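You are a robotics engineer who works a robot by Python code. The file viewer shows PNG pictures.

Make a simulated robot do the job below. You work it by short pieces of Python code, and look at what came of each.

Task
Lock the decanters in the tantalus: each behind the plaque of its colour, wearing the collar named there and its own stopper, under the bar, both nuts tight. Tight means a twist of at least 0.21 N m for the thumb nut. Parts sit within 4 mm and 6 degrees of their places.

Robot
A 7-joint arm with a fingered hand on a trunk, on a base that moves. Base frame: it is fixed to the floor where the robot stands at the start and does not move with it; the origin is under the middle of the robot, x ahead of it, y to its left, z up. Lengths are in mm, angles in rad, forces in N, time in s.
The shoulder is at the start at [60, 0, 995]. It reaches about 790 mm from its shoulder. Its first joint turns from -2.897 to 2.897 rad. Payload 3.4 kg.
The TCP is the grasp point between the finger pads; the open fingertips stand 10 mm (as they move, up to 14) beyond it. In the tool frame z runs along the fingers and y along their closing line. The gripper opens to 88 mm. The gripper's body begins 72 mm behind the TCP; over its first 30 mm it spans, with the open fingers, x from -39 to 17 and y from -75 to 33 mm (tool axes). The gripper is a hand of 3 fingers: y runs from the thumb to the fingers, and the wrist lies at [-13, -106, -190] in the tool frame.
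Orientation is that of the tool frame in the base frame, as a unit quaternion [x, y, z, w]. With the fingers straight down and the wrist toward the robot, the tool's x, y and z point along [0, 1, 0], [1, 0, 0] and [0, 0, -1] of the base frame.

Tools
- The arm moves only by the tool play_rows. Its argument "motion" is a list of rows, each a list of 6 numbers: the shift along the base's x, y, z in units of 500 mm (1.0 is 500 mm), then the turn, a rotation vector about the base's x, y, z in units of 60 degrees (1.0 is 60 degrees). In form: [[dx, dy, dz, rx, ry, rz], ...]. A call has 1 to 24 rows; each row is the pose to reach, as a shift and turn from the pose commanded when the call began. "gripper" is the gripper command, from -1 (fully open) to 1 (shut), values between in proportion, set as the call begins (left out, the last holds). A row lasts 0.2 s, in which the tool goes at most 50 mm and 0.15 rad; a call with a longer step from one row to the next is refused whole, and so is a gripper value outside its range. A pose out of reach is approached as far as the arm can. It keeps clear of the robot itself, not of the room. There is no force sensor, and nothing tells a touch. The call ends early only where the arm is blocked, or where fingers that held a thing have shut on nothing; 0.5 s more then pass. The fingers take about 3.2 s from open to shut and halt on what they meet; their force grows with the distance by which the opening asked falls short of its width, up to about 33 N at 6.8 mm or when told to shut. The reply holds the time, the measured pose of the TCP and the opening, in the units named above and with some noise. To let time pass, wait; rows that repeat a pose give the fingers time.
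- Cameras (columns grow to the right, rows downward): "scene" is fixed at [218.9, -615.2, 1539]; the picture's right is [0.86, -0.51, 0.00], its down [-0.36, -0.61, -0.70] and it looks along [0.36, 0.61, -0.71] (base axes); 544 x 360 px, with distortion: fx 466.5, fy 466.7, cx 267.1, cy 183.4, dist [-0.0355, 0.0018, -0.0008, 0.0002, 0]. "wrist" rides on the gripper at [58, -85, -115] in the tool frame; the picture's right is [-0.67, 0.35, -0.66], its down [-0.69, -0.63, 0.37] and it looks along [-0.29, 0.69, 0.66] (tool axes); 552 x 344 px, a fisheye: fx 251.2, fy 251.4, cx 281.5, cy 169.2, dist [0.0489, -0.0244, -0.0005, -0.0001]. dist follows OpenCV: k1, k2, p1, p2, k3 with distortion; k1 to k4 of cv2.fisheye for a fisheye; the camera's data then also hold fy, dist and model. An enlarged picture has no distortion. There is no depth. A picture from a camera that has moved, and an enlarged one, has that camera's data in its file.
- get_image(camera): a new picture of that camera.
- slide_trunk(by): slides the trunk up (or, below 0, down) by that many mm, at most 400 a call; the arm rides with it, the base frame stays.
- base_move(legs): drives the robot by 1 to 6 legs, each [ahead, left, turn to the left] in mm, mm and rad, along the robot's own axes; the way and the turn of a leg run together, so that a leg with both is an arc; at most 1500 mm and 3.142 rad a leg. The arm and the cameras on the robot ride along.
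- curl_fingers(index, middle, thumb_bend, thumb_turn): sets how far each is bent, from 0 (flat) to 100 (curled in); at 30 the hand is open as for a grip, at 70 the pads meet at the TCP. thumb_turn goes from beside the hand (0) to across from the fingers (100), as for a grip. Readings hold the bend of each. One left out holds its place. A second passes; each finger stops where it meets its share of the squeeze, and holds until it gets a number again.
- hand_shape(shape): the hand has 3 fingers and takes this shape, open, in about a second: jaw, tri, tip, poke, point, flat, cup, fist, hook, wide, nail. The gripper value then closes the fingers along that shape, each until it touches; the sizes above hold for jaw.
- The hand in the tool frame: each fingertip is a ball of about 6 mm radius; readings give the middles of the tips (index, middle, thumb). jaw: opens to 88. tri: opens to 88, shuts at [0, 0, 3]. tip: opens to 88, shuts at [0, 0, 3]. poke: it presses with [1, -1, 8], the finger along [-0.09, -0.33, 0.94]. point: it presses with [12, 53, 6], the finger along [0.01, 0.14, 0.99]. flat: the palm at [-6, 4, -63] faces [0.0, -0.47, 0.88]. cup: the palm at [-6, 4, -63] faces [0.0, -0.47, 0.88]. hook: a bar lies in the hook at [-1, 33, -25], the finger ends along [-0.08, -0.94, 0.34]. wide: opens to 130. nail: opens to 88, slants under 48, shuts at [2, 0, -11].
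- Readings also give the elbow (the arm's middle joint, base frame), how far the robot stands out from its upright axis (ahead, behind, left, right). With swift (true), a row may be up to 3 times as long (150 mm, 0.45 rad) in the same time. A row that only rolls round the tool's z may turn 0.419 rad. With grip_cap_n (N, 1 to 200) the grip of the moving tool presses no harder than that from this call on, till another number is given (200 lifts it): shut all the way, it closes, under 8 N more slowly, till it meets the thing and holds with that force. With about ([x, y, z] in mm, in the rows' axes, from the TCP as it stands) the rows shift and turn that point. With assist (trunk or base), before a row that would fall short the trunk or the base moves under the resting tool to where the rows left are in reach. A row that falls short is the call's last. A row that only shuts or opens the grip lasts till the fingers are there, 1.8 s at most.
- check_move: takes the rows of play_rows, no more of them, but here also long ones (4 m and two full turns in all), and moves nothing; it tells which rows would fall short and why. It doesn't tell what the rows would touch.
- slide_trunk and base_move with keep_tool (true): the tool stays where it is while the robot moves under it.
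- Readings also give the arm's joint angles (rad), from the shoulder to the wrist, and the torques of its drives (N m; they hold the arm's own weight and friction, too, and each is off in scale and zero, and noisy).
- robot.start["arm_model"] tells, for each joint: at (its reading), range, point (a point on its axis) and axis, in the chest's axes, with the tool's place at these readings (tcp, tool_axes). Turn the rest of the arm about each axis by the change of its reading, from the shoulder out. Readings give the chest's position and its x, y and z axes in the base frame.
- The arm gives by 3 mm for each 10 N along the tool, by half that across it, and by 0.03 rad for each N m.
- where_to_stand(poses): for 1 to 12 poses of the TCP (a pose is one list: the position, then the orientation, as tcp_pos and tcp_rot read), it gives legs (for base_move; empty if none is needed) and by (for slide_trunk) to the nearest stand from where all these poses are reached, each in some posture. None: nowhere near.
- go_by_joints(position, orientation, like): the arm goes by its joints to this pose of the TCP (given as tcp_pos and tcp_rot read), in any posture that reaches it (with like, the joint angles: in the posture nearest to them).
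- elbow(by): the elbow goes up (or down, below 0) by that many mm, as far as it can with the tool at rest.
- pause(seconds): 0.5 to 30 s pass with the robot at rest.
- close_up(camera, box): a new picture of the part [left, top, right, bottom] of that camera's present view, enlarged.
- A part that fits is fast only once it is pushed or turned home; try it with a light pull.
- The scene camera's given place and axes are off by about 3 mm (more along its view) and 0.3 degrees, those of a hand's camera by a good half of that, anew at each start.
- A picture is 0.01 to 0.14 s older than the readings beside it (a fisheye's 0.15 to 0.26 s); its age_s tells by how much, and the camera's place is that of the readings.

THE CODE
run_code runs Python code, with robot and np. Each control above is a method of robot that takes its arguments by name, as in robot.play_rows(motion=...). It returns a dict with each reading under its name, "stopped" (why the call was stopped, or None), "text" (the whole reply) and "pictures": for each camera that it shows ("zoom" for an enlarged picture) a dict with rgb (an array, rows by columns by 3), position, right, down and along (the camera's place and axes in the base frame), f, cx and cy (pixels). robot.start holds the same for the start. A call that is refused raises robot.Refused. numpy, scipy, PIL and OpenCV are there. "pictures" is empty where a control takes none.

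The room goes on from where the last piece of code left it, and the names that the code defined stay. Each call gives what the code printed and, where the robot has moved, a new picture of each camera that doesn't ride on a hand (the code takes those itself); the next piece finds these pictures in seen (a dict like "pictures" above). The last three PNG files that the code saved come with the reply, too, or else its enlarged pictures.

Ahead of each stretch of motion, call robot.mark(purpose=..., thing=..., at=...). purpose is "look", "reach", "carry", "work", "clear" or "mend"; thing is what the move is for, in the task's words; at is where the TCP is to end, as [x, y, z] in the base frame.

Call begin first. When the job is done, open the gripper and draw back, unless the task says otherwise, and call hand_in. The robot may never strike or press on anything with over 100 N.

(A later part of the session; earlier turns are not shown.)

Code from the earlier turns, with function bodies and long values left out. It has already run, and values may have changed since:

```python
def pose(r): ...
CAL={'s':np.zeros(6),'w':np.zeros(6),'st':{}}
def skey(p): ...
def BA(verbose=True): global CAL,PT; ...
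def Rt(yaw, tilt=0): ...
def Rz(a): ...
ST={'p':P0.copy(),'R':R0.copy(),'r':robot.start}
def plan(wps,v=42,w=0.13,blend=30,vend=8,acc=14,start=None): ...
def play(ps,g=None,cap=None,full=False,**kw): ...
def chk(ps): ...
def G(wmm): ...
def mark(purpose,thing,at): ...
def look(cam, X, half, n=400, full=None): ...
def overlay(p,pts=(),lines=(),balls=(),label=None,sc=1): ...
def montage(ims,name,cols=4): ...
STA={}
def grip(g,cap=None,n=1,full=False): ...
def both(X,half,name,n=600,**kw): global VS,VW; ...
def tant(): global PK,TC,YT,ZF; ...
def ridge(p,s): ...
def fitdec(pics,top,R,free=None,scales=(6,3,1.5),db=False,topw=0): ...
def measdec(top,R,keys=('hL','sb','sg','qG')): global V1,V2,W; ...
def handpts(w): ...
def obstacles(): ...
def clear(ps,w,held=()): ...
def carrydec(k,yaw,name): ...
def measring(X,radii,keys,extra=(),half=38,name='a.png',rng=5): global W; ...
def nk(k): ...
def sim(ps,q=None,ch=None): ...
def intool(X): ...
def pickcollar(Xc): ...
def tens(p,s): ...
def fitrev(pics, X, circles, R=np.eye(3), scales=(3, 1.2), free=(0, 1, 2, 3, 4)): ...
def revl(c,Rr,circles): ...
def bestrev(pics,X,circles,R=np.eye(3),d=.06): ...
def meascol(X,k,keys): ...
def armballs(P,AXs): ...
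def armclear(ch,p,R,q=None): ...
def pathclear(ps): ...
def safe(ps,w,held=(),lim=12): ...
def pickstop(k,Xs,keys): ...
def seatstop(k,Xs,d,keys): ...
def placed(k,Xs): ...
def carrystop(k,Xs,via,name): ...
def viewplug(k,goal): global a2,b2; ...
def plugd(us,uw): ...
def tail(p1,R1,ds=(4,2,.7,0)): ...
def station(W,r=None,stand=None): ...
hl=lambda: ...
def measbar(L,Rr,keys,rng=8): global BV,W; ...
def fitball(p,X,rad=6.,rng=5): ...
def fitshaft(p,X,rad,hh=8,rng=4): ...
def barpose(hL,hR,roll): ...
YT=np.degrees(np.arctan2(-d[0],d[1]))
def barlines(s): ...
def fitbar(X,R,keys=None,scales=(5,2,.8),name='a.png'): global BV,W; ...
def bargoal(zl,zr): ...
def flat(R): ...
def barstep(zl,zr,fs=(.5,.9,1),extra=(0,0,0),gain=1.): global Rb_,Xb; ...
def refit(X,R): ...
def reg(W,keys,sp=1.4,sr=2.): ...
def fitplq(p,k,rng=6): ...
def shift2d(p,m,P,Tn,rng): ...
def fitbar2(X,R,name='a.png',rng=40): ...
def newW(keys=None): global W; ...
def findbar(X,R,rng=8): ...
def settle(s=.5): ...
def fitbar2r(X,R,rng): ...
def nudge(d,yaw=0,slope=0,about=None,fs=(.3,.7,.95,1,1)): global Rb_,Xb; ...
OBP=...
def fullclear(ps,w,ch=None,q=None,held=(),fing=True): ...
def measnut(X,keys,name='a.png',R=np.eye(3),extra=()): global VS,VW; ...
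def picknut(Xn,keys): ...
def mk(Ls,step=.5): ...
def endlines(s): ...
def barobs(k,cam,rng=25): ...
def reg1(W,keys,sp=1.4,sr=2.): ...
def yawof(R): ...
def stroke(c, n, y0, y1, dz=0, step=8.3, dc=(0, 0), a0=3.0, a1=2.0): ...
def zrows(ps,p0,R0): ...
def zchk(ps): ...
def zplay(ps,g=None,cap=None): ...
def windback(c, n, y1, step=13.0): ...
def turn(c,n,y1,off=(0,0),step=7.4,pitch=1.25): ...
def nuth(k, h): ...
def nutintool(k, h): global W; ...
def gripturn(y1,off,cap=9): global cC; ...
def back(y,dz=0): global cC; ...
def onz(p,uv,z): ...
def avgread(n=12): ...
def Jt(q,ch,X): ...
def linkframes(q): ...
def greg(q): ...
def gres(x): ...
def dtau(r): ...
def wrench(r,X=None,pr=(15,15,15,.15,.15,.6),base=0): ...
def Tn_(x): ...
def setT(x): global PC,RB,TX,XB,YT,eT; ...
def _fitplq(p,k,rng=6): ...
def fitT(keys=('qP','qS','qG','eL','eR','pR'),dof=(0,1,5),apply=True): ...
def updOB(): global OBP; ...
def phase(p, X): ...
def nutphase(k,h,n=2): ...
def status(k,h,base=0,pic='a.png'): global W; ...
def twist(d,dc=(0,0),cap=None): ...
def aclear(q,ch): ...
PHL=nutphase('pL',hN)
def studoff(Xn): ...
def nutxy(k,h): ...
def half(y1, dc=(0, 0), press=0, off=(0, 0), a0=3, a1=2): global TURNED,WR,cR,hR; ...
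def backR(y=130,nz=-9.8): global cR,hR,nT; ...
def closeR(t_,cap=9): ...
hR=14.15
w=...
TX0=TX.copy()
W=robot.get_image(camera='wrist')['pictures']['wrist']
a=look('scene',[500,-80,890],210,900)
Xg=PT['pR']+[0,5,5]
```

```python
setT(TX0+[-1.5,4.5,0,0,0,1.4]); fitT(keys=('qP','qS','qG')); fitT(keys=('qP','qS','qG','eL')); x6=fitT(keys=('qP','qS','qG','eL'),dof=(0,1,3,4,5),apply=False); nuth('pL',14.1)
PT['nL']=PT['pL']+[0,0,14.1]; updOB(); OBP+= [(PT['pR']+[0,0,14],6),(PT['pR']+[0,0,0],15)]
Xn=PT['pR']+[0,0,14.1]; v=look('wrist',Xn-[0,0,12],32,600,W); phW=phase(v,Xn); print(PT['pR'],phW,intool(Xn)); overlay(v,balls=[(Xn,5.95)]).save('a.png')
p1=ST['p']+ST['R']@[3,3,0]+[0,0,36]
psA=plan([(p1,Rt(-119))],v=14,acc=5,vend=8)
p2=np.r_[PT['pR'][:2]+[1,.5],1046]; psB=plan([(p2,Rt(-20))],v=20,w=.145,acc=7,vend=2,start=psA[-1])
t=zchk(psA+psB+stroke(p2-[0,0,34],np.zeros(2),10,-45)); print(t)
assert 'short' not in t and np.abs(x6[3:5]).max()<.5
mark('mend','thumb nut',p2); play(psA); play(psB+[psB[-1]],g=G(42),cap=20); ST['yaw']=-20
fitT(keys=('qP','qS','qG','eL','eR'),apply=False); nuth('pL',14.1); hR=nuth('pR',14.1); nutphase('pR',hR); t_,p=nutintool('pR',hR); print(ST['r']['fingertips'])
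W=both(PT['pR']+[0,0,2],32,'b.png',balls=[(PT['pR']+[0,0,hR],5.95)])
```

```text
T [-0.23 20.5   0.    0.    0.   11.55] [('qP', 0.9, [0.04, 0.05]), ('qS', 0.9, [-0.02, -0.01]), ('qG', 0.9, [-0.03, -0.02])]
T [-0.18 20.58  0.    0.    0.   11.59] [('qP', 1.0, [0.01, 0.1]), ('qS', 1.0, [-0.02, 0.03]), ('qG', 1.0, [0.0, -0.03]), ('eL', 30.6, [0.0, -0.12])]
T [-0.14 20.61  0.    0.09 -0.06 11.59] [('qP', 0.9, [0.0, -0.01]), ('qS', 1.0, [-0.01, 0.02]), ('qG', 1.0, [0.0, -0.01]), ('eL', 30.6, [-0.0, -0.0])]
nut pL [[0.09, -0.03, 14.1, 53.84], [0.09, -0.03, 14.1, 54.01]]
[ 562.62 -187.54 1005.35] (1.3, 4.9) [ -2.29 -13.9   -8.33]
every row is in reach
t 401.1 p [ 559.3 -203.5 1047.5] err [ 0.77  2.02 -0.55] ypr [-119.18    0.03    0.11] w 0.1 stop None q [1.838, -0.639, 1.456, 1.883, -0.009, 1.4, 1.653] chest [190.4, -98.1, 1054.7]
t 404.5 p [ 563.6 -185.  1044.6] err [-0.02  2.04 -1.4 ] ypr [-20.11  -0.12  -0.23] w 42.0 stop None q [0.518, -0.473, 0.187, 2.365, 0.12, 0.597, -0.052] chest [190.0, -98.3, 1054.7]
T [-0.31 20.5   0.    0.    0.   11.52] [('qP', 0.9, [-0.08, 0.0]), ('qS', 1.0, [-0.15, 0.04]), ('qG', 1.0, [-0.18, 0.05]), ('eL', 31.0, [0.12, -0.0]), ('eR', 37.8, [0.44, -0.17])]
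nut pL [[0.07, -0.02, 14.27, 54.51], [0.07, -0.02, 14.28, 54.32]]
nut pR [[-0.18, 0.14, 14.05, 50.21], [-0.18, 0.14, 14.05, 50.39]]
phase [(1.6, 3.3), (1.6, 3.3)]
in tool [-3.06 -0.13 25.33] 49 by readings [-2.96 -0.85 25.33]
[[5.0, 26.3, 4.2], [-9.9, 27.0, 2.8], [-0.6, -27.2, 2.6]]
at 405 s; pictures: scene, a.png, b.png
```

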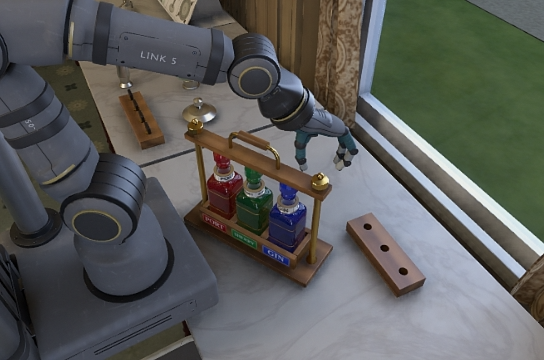

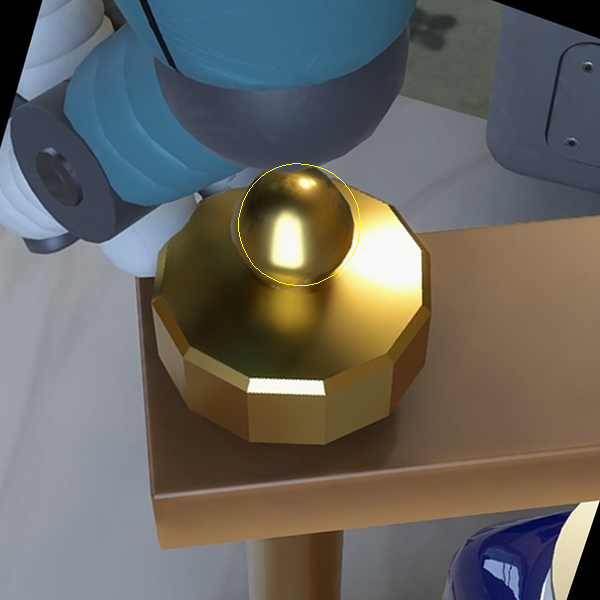

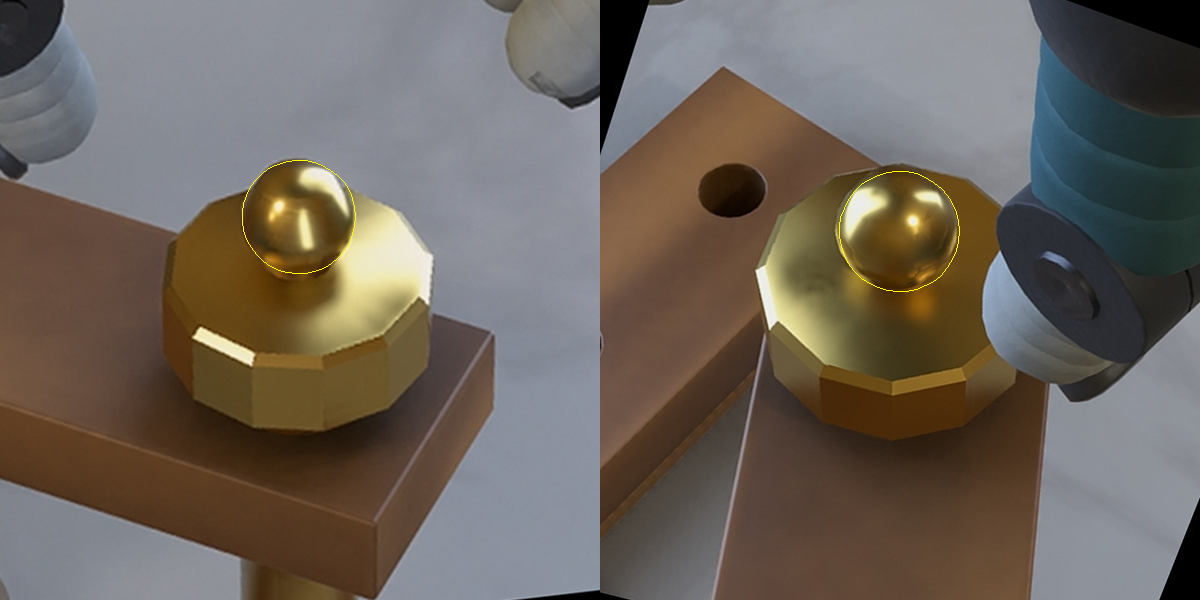

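```python
setT([-.27,20.6,0,0,0,11.53]); PT['nL']=PT['pL']+[0,0,14.1]; updOB(); OBP+= [(PT['pR']+[0,0,14],6),(PT['pR']+[0,0,0],15)]
ST['p']=ST['p']+[.9,2.5,0]; ST['R']=pose(ST['r'])[1]
nT=np.array([.3,-.6]); Rg=Rt(-11); pg=ST['p']+ST['R']@t_-Rg@[.3,.1,-8.8]
ps=plan([(pg,Rg)],v=14,w=.07,acc=6,vend=1.5); ps+=[ps[-1]]; t=chk(ps); print(t); assert 'short' not in t
mark('mend','thumb nut',pg); play(ps); ST['yaw']=-11
nutintool('pR',hR); t_,p=nutintool('pR',hR); print(dtau(ST['r']).round(2))
if abs(t_[0]-.3)<.7 and abs(t_[1])<1.2 and -9.9<t_[2]<-7.8:
    mark('work','thumb nut',pg); grip(1,cap=200); ph,w=status('pR',hR)
else: W=both(PT['pR']+[0,0,2],32,'a.png',balls=[(PT['pR']+[0,0,hR],5.95)])
```

```text
every row is in reach
t 405.9 p [ 562.1 -187.5 1010.3] err [-1.11  0.25 -1.58] ypr [-10.71   0.02   0.16] w 42.0 stop None q [0.36, -0.403, -0.017, 2.436, 0.241, 0.485, -0.367] chest [190.0, -98.4, 1054.7]
in tool [ 0.41 -0.1  -9.13] 54 by readings [-0.33 -0.72 -9.13]
in tool [ 0.4  -0.09 -9.13] 53 by readings [-0.33 -0.72 -9.13]
[-0.34  0.77 -0.38 -0.26  0.03  0.03 -0.02]
t 407.7 p [ 562.  -187.5 1010.3] err [-1.21  0.25 -1.58] ypr [-10.71   0.03   0.32] w 16.8 stop None q [0.36, -0.403, -0.017, 2.436, 0.241, 0.485, -0.368] chest [189.9, -98.5, 1054.7]
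dtau [ 0.55 -0.12 -0.07 -0.31 -0.11 -0.22  0.04] F [ 0.3 -1.2  0.2] M [-0.02  0.01 -0.09] +- 0.05 res 1.4 [[5.1, 15.7, 3.8], [-8.8, 14.7, 3.4], [-0.3, -16.6, 2.7]] [61.0, 62.0, 60.0, 100.0]
nut pR [[-0.08, 0.06, 14.0, 51.36], [-0.08, 0.06, 14.0, 51.42]]
phase [(1.6, 3.1), (1.6, 3.1)]
at 408 s; pictures: scene, a.png
```

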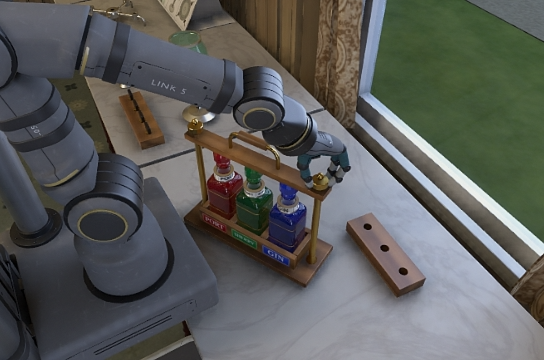

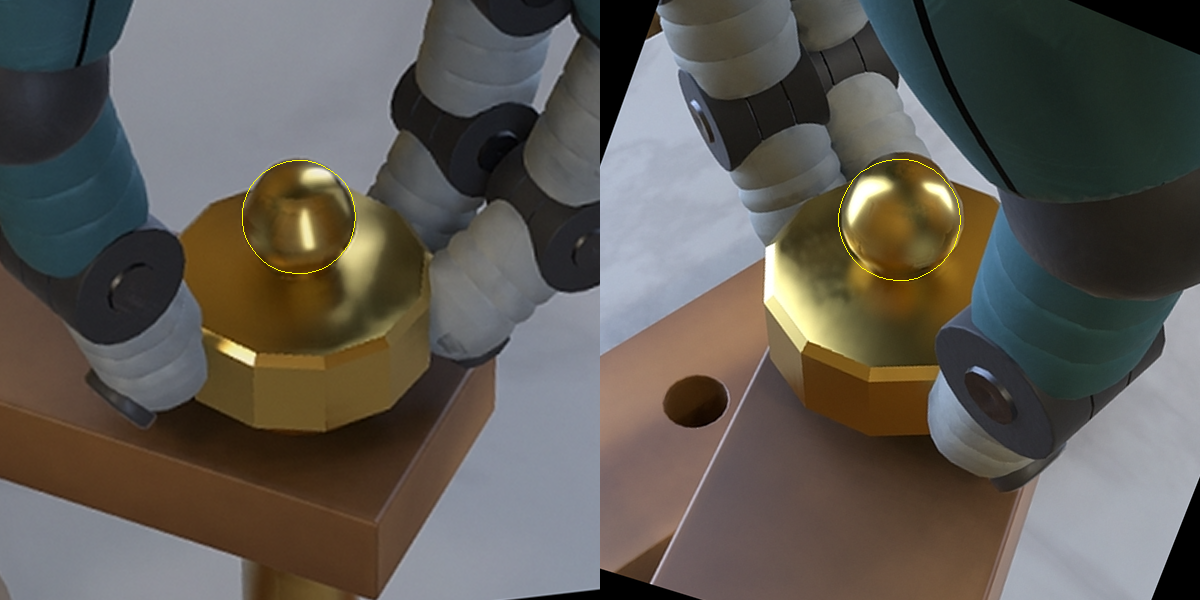

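```python
twist(10,dc=ST['R'][:2,0]*1.0); ph,w=status('pR',hR); t_,p=nutintool('pR',hR)
```

```text
t 409.4 p [ 562.5 -187.  1010.9] err [-0.82 -0.14 -0.98] ypr [-20.62   0.22   0.29] w 15.2 stop None q [0.517, -0.424, 0.187, 2.445, 0.129, 0.473, -0.054] chest [190.2, -98.9, 1055.3]
[[6.3, 14.7, 2.9], [-11.5, 14.4, 2.8], [-3.0, -17.1, 2.6]] [1.86, -2.1, -2.38, -4.75, -0.35, -0.72, 0.11]
dtau [ 1.94  0.03 -1.8  -0.44 -0.41 -0.45  0.04] F [ 0.3 -5.1 -0.1] M [ 0.04 -0.01 -0.19] +- 0.05 res 1.7 [[6.3, 14.7, 2.9], [-11.5, 14.4, 2.8], [-3.0, -17.1, 2.6]] [62.0, 62.0, 60.0, 100.0]
nut pR [[-0.07, 0.06, 13.97, 50.42], [-0.07, 0.06, 13.97, 50.5]]
phase [(1.0, 3.6), (1.0, 3.7)]
in tool [-2.24  0.49 -9.13] 49 by readings [-1.    0.07 -9.12]
at 409 s; pictures: scene, a.png
```

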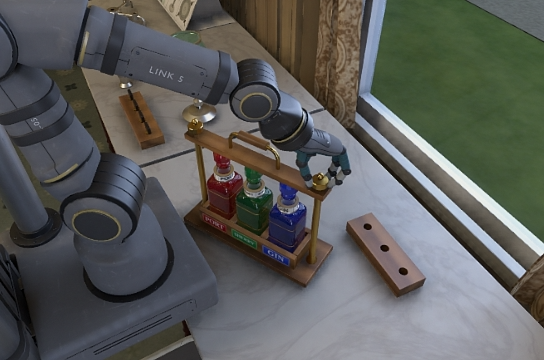

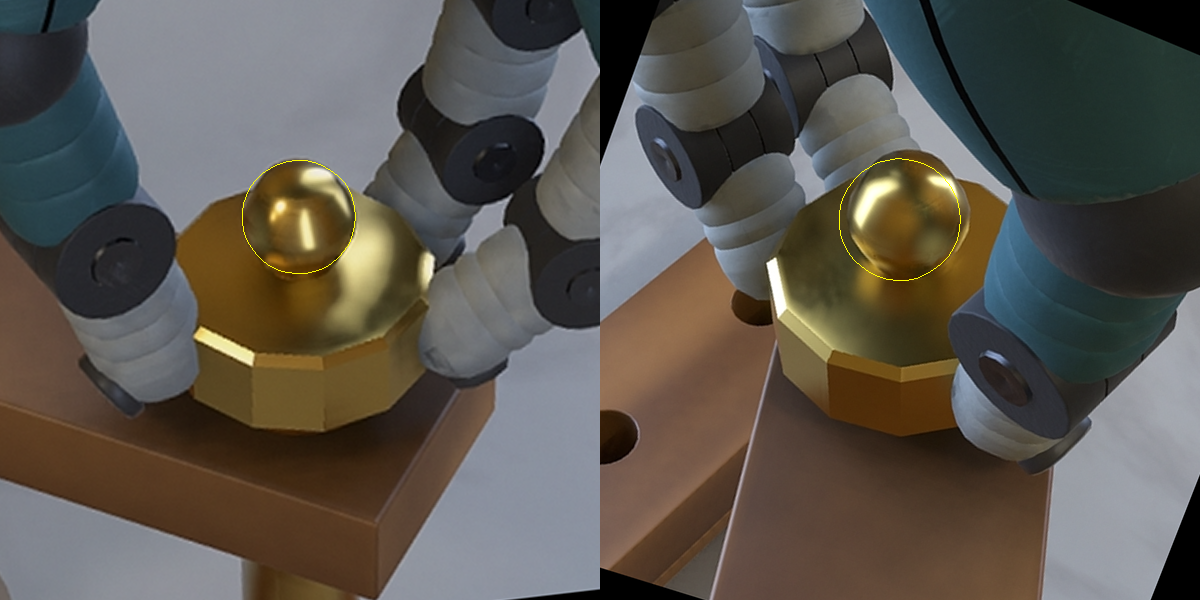

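```python
twist(7,dc=ST['R'][:2,0]*.6); ph,w=status('pR',hR); t_,p=nutintool('pR',hR)
```

```text
t 410.5 p [ 562.8 -186.9 1011.1] err [-0.67 -0.55 -0.78] ypr [-27.48  -0.02   0.26] w 14.9 stop None q [0.625, -0.447, 0.326, 2.449, 0.061, 0.478, 0.15] chest [190.7, -99.0, 1055.3]
[[6.3, 14.7, 2.9], [-10.7, 16.5, 2.7], [-3.0, -17.1, 2.6]] [2.35, -2.34, -2.38, -4.76, -0.39, -0.39, 0.2]
dtau [ 2.43 -0.5  -1.48 -0.47 -0.41 -0.11  0.13] F [-1.6 -4.4  1.8] M [ 0.02  0.   -0.32] +- 0.05 res 2.2 [[6.3, 14.7, 2.9], [-10.7, 16.5, 2.7], [-3.0, -17.1, 2.6]] [62.0, 62.0, 60.0, 100.0]
nut pR [[-0.07, 0.06, 13.95, 47.83], [-0.07, 0.06, 13.94, 47.67]]
phase [(27.5, 3.7), (27.5, 3.7)]
in tool [-3.02  1.21 -8.49] 50 by readings [-1.24  0.12 -8.49]
at 410 s; pictures: scene, a.png
```

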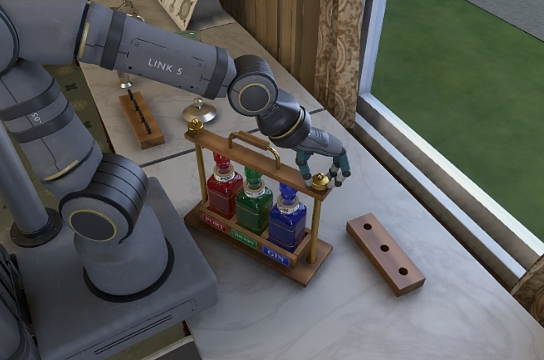

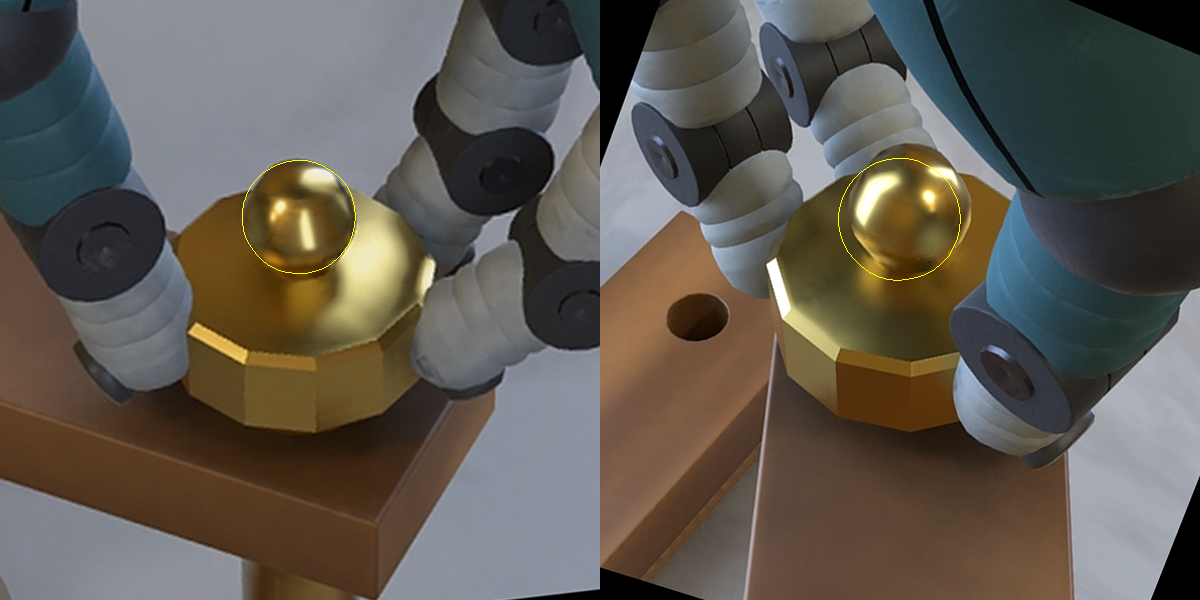

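```python
twist(6,dc=(0,0)); ph,w=status('pR',hR); t_,p=nutintool('pR',hR)
```

```text
t 411.5 p [ 562.8 -187.2 1011.2] err [-0.62 -0.81 -0.68] ypr [-33.28  -0.12   0.46] w 14.9 stop None q [0.717, -0.463, 0.442, 2.442, 0.01, 0.501, 0.318] chest [189.4, -98.4, 1053.7]
[[6.3, 14.7, 2.9], [-10.0, 15.4, 2.4], [-2.4, -17.3, 1.8]] [2.06, -2.22, -2.52, -4.21, -0.34, -0.07, 0.24]
dtau [ 2.14 -0.64 -1.34  0.04 -0.33  0.2   0.17] F [-2.4 -3.3  1.8] M [ 0.02 -0.01 -0.35] +- 0.05 res 2.0 [[6.3, 14.7, 2.9], [-10.0, 15.4, 2.4], [-2.4, -17.3, 1.8]] [62.0, 62.0, 60.0, 100.0]
nut pR [[-0.08, 0.07, 13.93, 50.08], [-0.08, 0.07, 13.93, 50.32]]
phase [(21.9, 3.0), (21.9, 2.9)]
in tool [-2.52  1.01 -8.52] 49 by readings [-1.63  0.22 -8.51]
at 412 s; pictures: scene, a.png
```

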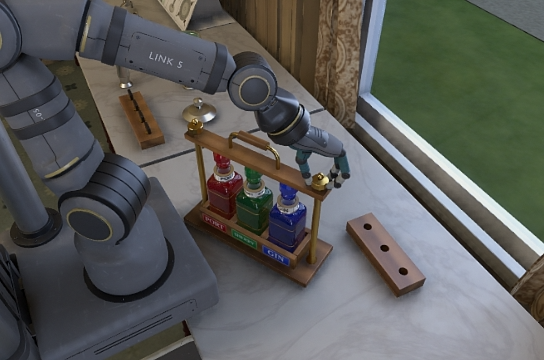

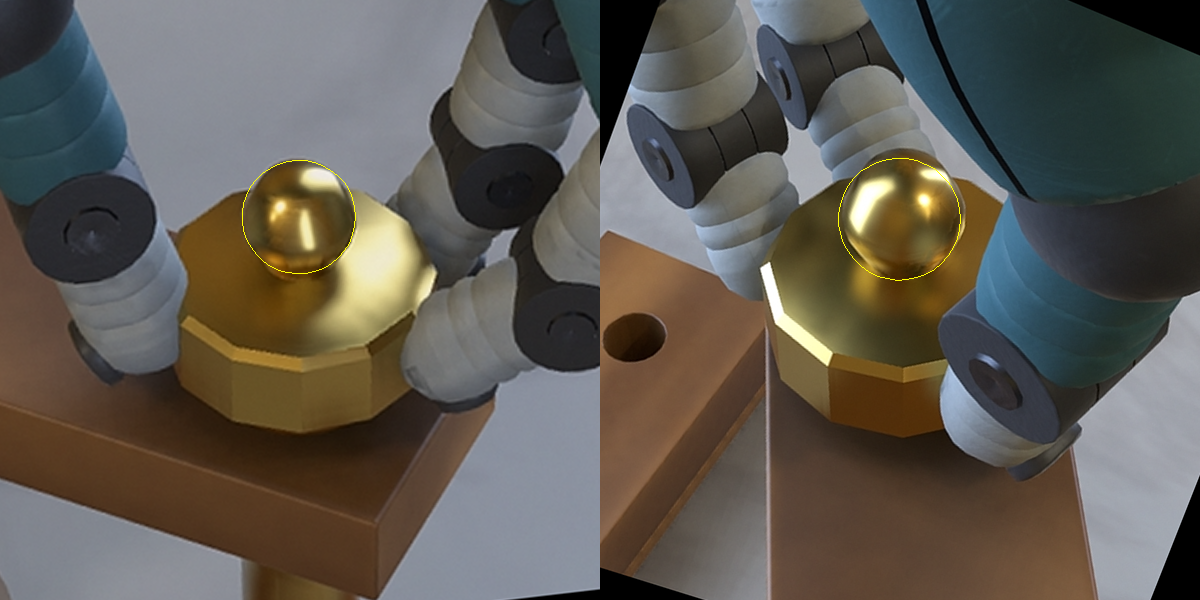

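```python
twist(5,dc=-ST['R'][:2,0]*.1); ph,w=status('pR',hR)
```

```text
t 412.5 p [ 562.9 -187.5 1011.1] err [-0.41 -1.01 -0.78] ypr [-37.95   0.06   0.41] w 14.9 stop None q [0.791, -0.471, 0.532, 2.429, -0.024, 0.525, 0.445] chest [189.0, -98.5, 1053.7]
[[6.3, 14.7, 2.9], [-10.0, 15.4, 2.4], [-2.4, -17.3, 1.8]] [1.39, -1.31, -2.4, -5.07, -0.16, -0.32, 0.36]
dtau [ 1.47  0.14 -1.01 -0.86 -0.12 -0.06  0.29] F [-0.1 -2.3  1.6] M [ 0.02  0.03 -0.41] +- 0.05 res 2.7 [[6.3, 14.7, 2.9], [-10.0, 15.4, 2.4], [-2.4, -17.3, 1.8]] [62.0, 62.0, 60.0, 100.0]
nut pR [[-0.09, 0.07, 13.88, 49.73], [-0.09, 0.07, 13.88, 49.67]]
phase [(17.7, 3.1), (17.7, 3.1)]
at 413 s; pictures: scene, a.png
```

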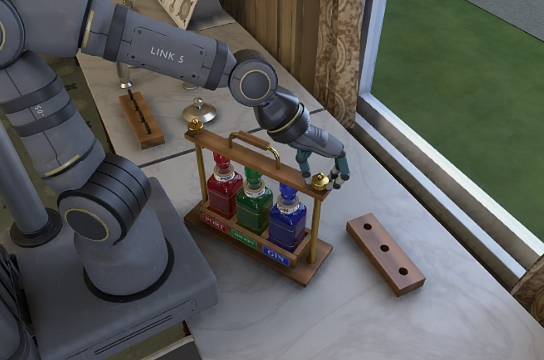

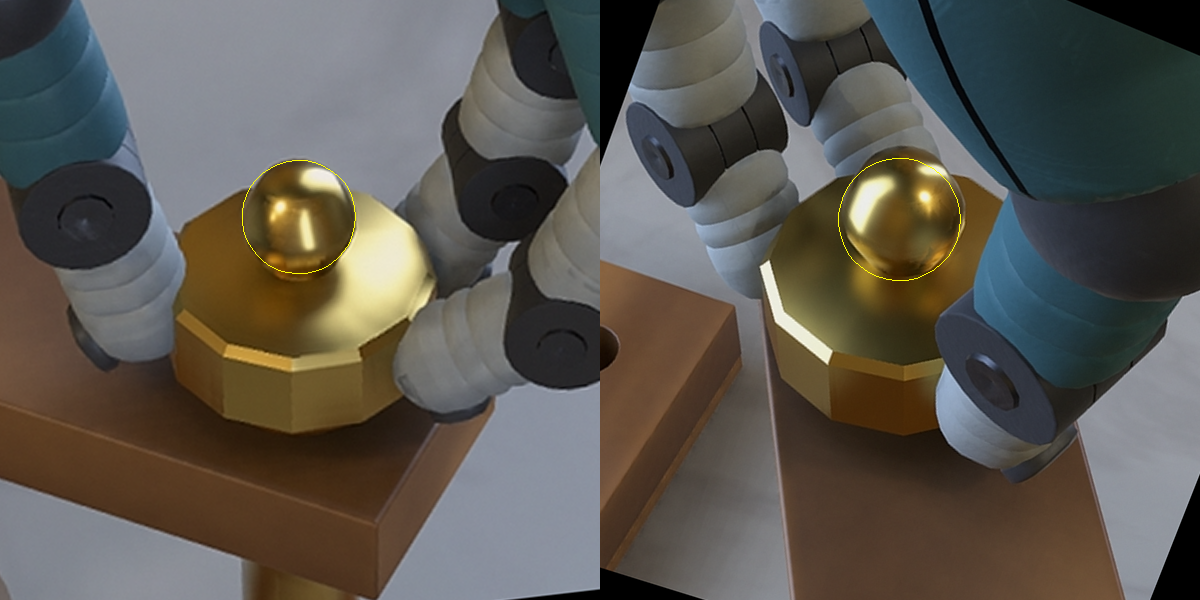

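```python
pE=np.array([620,-300,1135.])
ps=plan([(ST['p']+[0,0,70],None),(pE,Rt(-42))],v=36,acc=10,blend=30,vend=5); t=chk(ps); fc=fullclear(ps,88); print(t,fc.T); assert 'short' not in t and fc.min()>5
mark('clear','thumb nut',pE); grip(G(46)); assert ST['r']['width']>40
play(ps,g=-1)
fitT(keys=('qP','qS','qG','eL','eR')); tant(); fitT(keys=('qP','qS','qG','eL','eR'),dof=(0,1,3,4,5),apply=False)
nuth('pL',14.1); nutphase('pL',14.1); print('left nut expected',PHL+TX[5]-9.27); nuth('pR',14); nutphase('pR',14)
ims=[]
for k in 'rgb':
    top=PK[k]*[1,1,0]+[0,0,945.2]; v=look('scene',top-[0,0,70],85,500); t,Rr=fitdec([v],PT[k+'P'],Rz(YT),free=[0,1,5]); print(k,Rz(YT).T@(t-top))
    ims.append(overlay(look('scene',t-[0,0,5],45,500)))
montage(ims,'b.png'); overlay(look('scene',[505,-75,890],210,1000)).save('a.png')
```

```text
every row is in reach [[ 85. 102. 129. 158. 175. 190. 203. 211. 214.]
 [ 17.  35.  49.  62.  73.  93. 111. 123. 127.]]
t 413.9 p [ 563.3 -187.7 1010.5] err [-0.01 -1.21 -1.38] ypr [-38.66   0.06   0.41] w 45.7 stop None q [0.801, -0.473, 0.543, 2.426, -0.028, 0.534, 0.463] chest [190.1, -97.9, 1055.3]
t 416.2 p [ 619.  -300.3 1134.4] err [-1.  -0.3 -0.6] ypr [-41.74   0.27   0.25] w 87.1 stop None q [0.86, -0.131, 0.36, 1.78, -0.12, 0.862, 0.29] chest [190.3, -98.1, 1055.3]
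T [-0.29 20.49  0.    0.    0.   11.5 ] [('qP', 0.9, [-0.04, -0.01]), ('qS', 1.0, [-0.14, 0.03]), ('qG', 1.0, [-0.16, 0.11]), ('eL', 31.1, [0.06, -0.05]), ('eR', 37.9, [0.43, -0.17])]
26.08393059679654 [505.16 -70.92 829.2 ] {'r': array([472.59,  -4.39, 829.2 ]), 'g': array([505.16, -70.92, 829.2 ]), 'b': array([ 537.73, -137.46,  829.2 ])}
T [ 0.01 20.49  0.   -0.04 -0.18 11.38] [('qP', 0.9, [0.17, -0.06]), ('qS', 1.0, [-0.04, -0.02]), ('qG', 1.0, [-0.15, 0.08]), ('eL', 31.4, [-0.07, 0.08]), ('eR', 37.7, [0.09, -0.07])]
nut pL [[0.02, -0.01, 14.25, 54.83], [0.02, -0.01, 14.25, 55.05]]
phase [(18.4, 3.8), (18.4, 3.8)]
left nut expected 18.133229483942447
nut pR [[-0.11, 0.09, 14.3, 50.66], [-0.11, 0.09, 14.3, 50.71]]
phase [(18.5, 3.7), (18.5, 3.7)]
top [474.53  -5.05 945.2 ] bottom [474.53  -5.05 797.2 ] ypr [25.87  0.    0.  ] score 41.0 [0. 0. 0.]
r [ 1.45 -1.45  0.  ]
top [504.4  -70.16 945.2 ] bottom [504.4  -70.16 797.2 ] ypr [25.11  0.    0.  ] score 38.0 [0. 0. 0.]
g [-0.35  1.02  0.  ]
top [ 537.91 -135.87  945.2 ] bottom [ 537.91 -135.87  797.2 ] ypr [25.98  0.    0.  ] score 50.5 [0. 0. 0.]
b [0.86 1.35 0.  ]
at 416 s; pictures: scene, b.png, a.png
```

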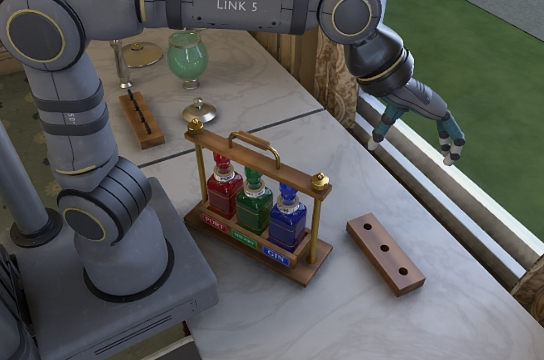

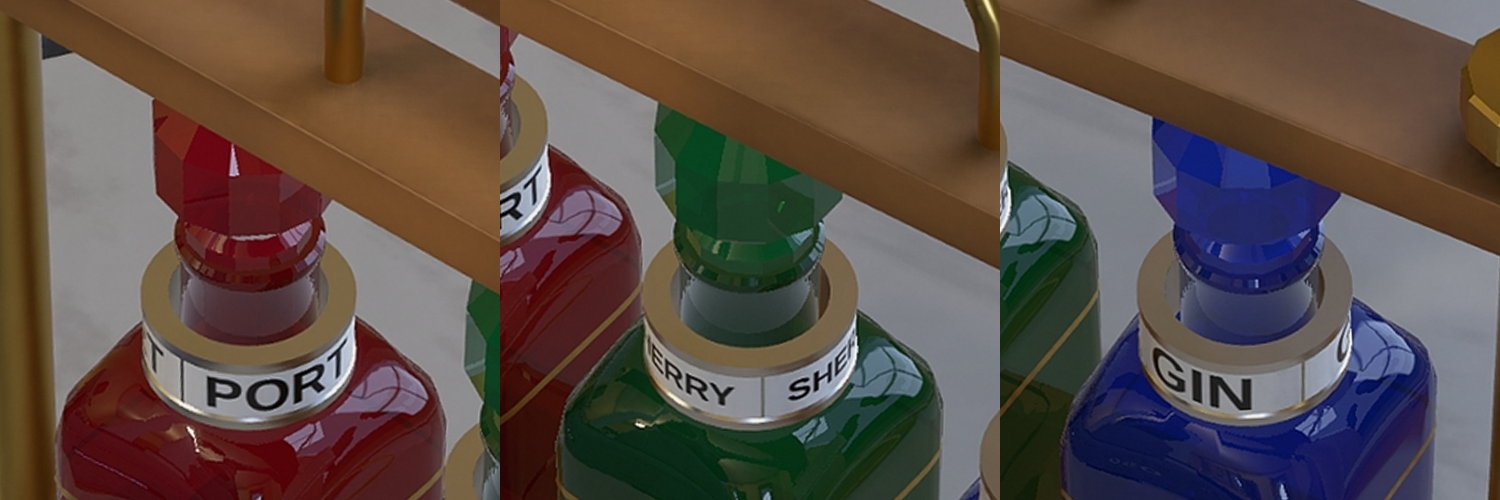

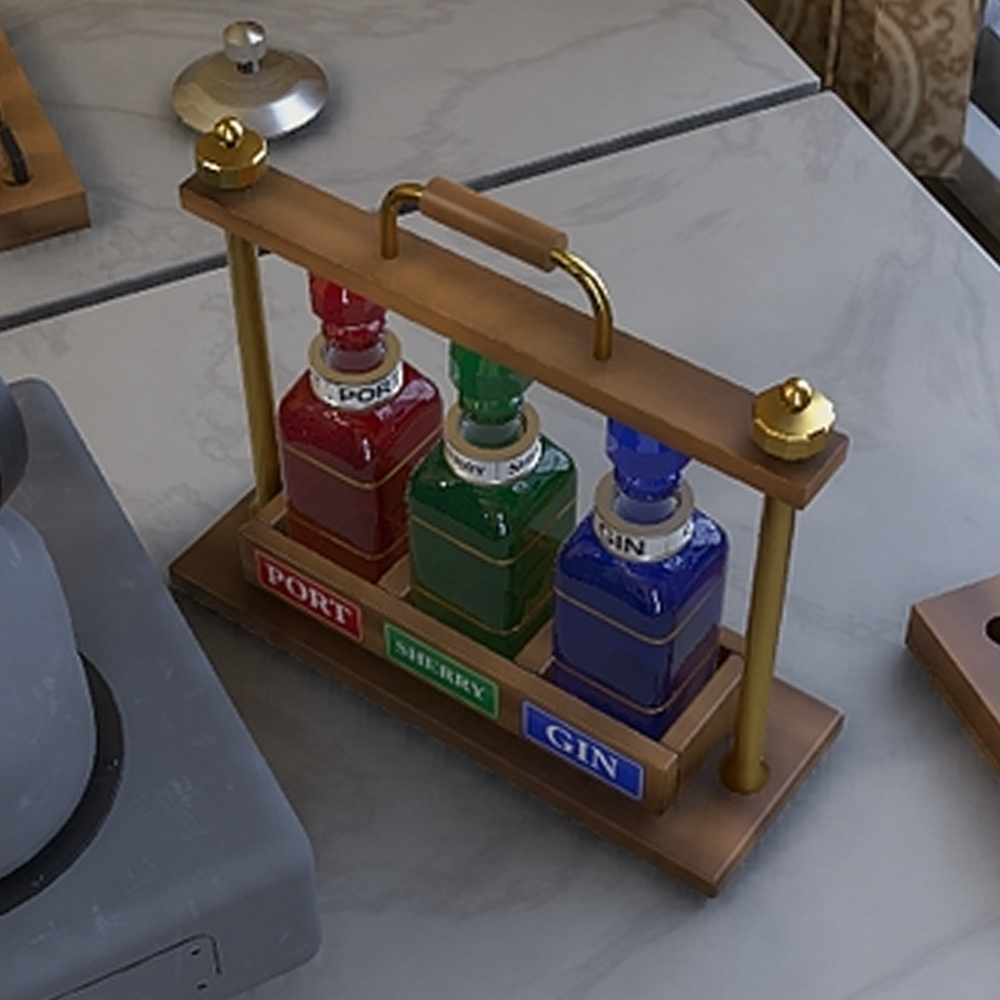

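```python
S1=robot.get_image(camera='scene')['pictures']['scene']
montage([overlay(robot.start['pictures']['scene'],sc=1.5),overlay(S1,sc=1.5)],'a.png')
```

```text
at 416 s; pictures: a.png
```

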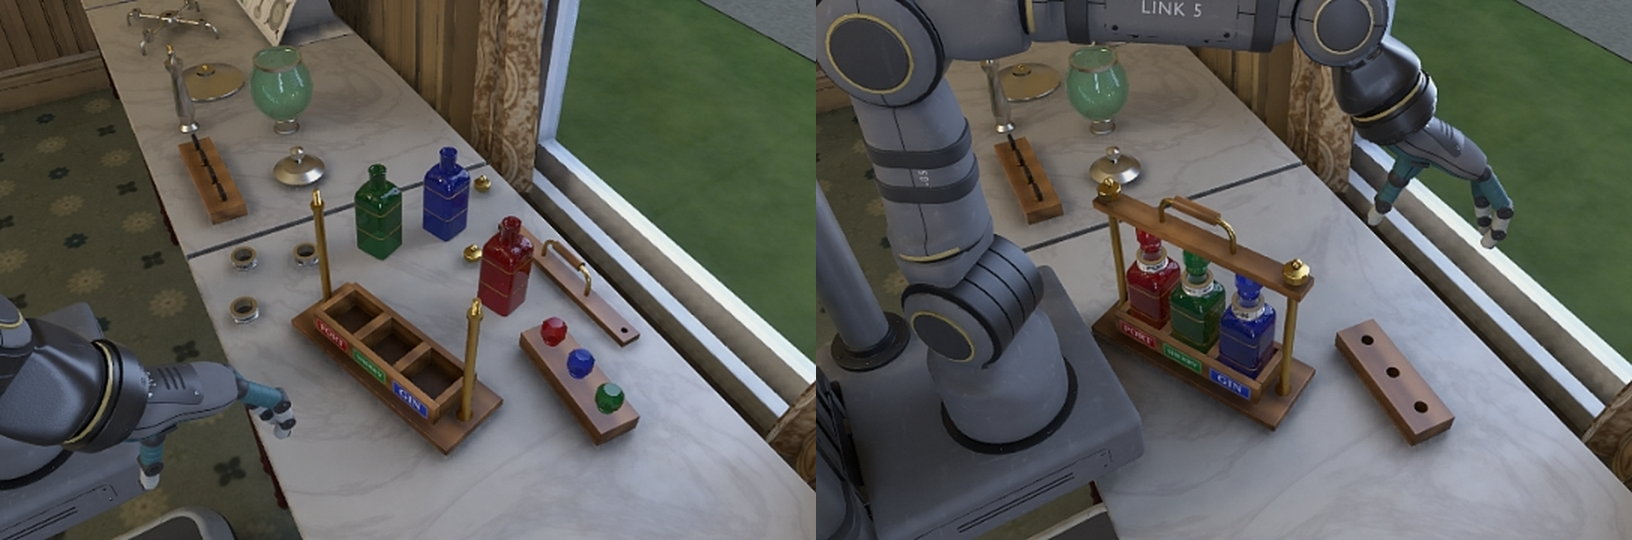

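Request:
hand_in()

```text
Handed in.
```

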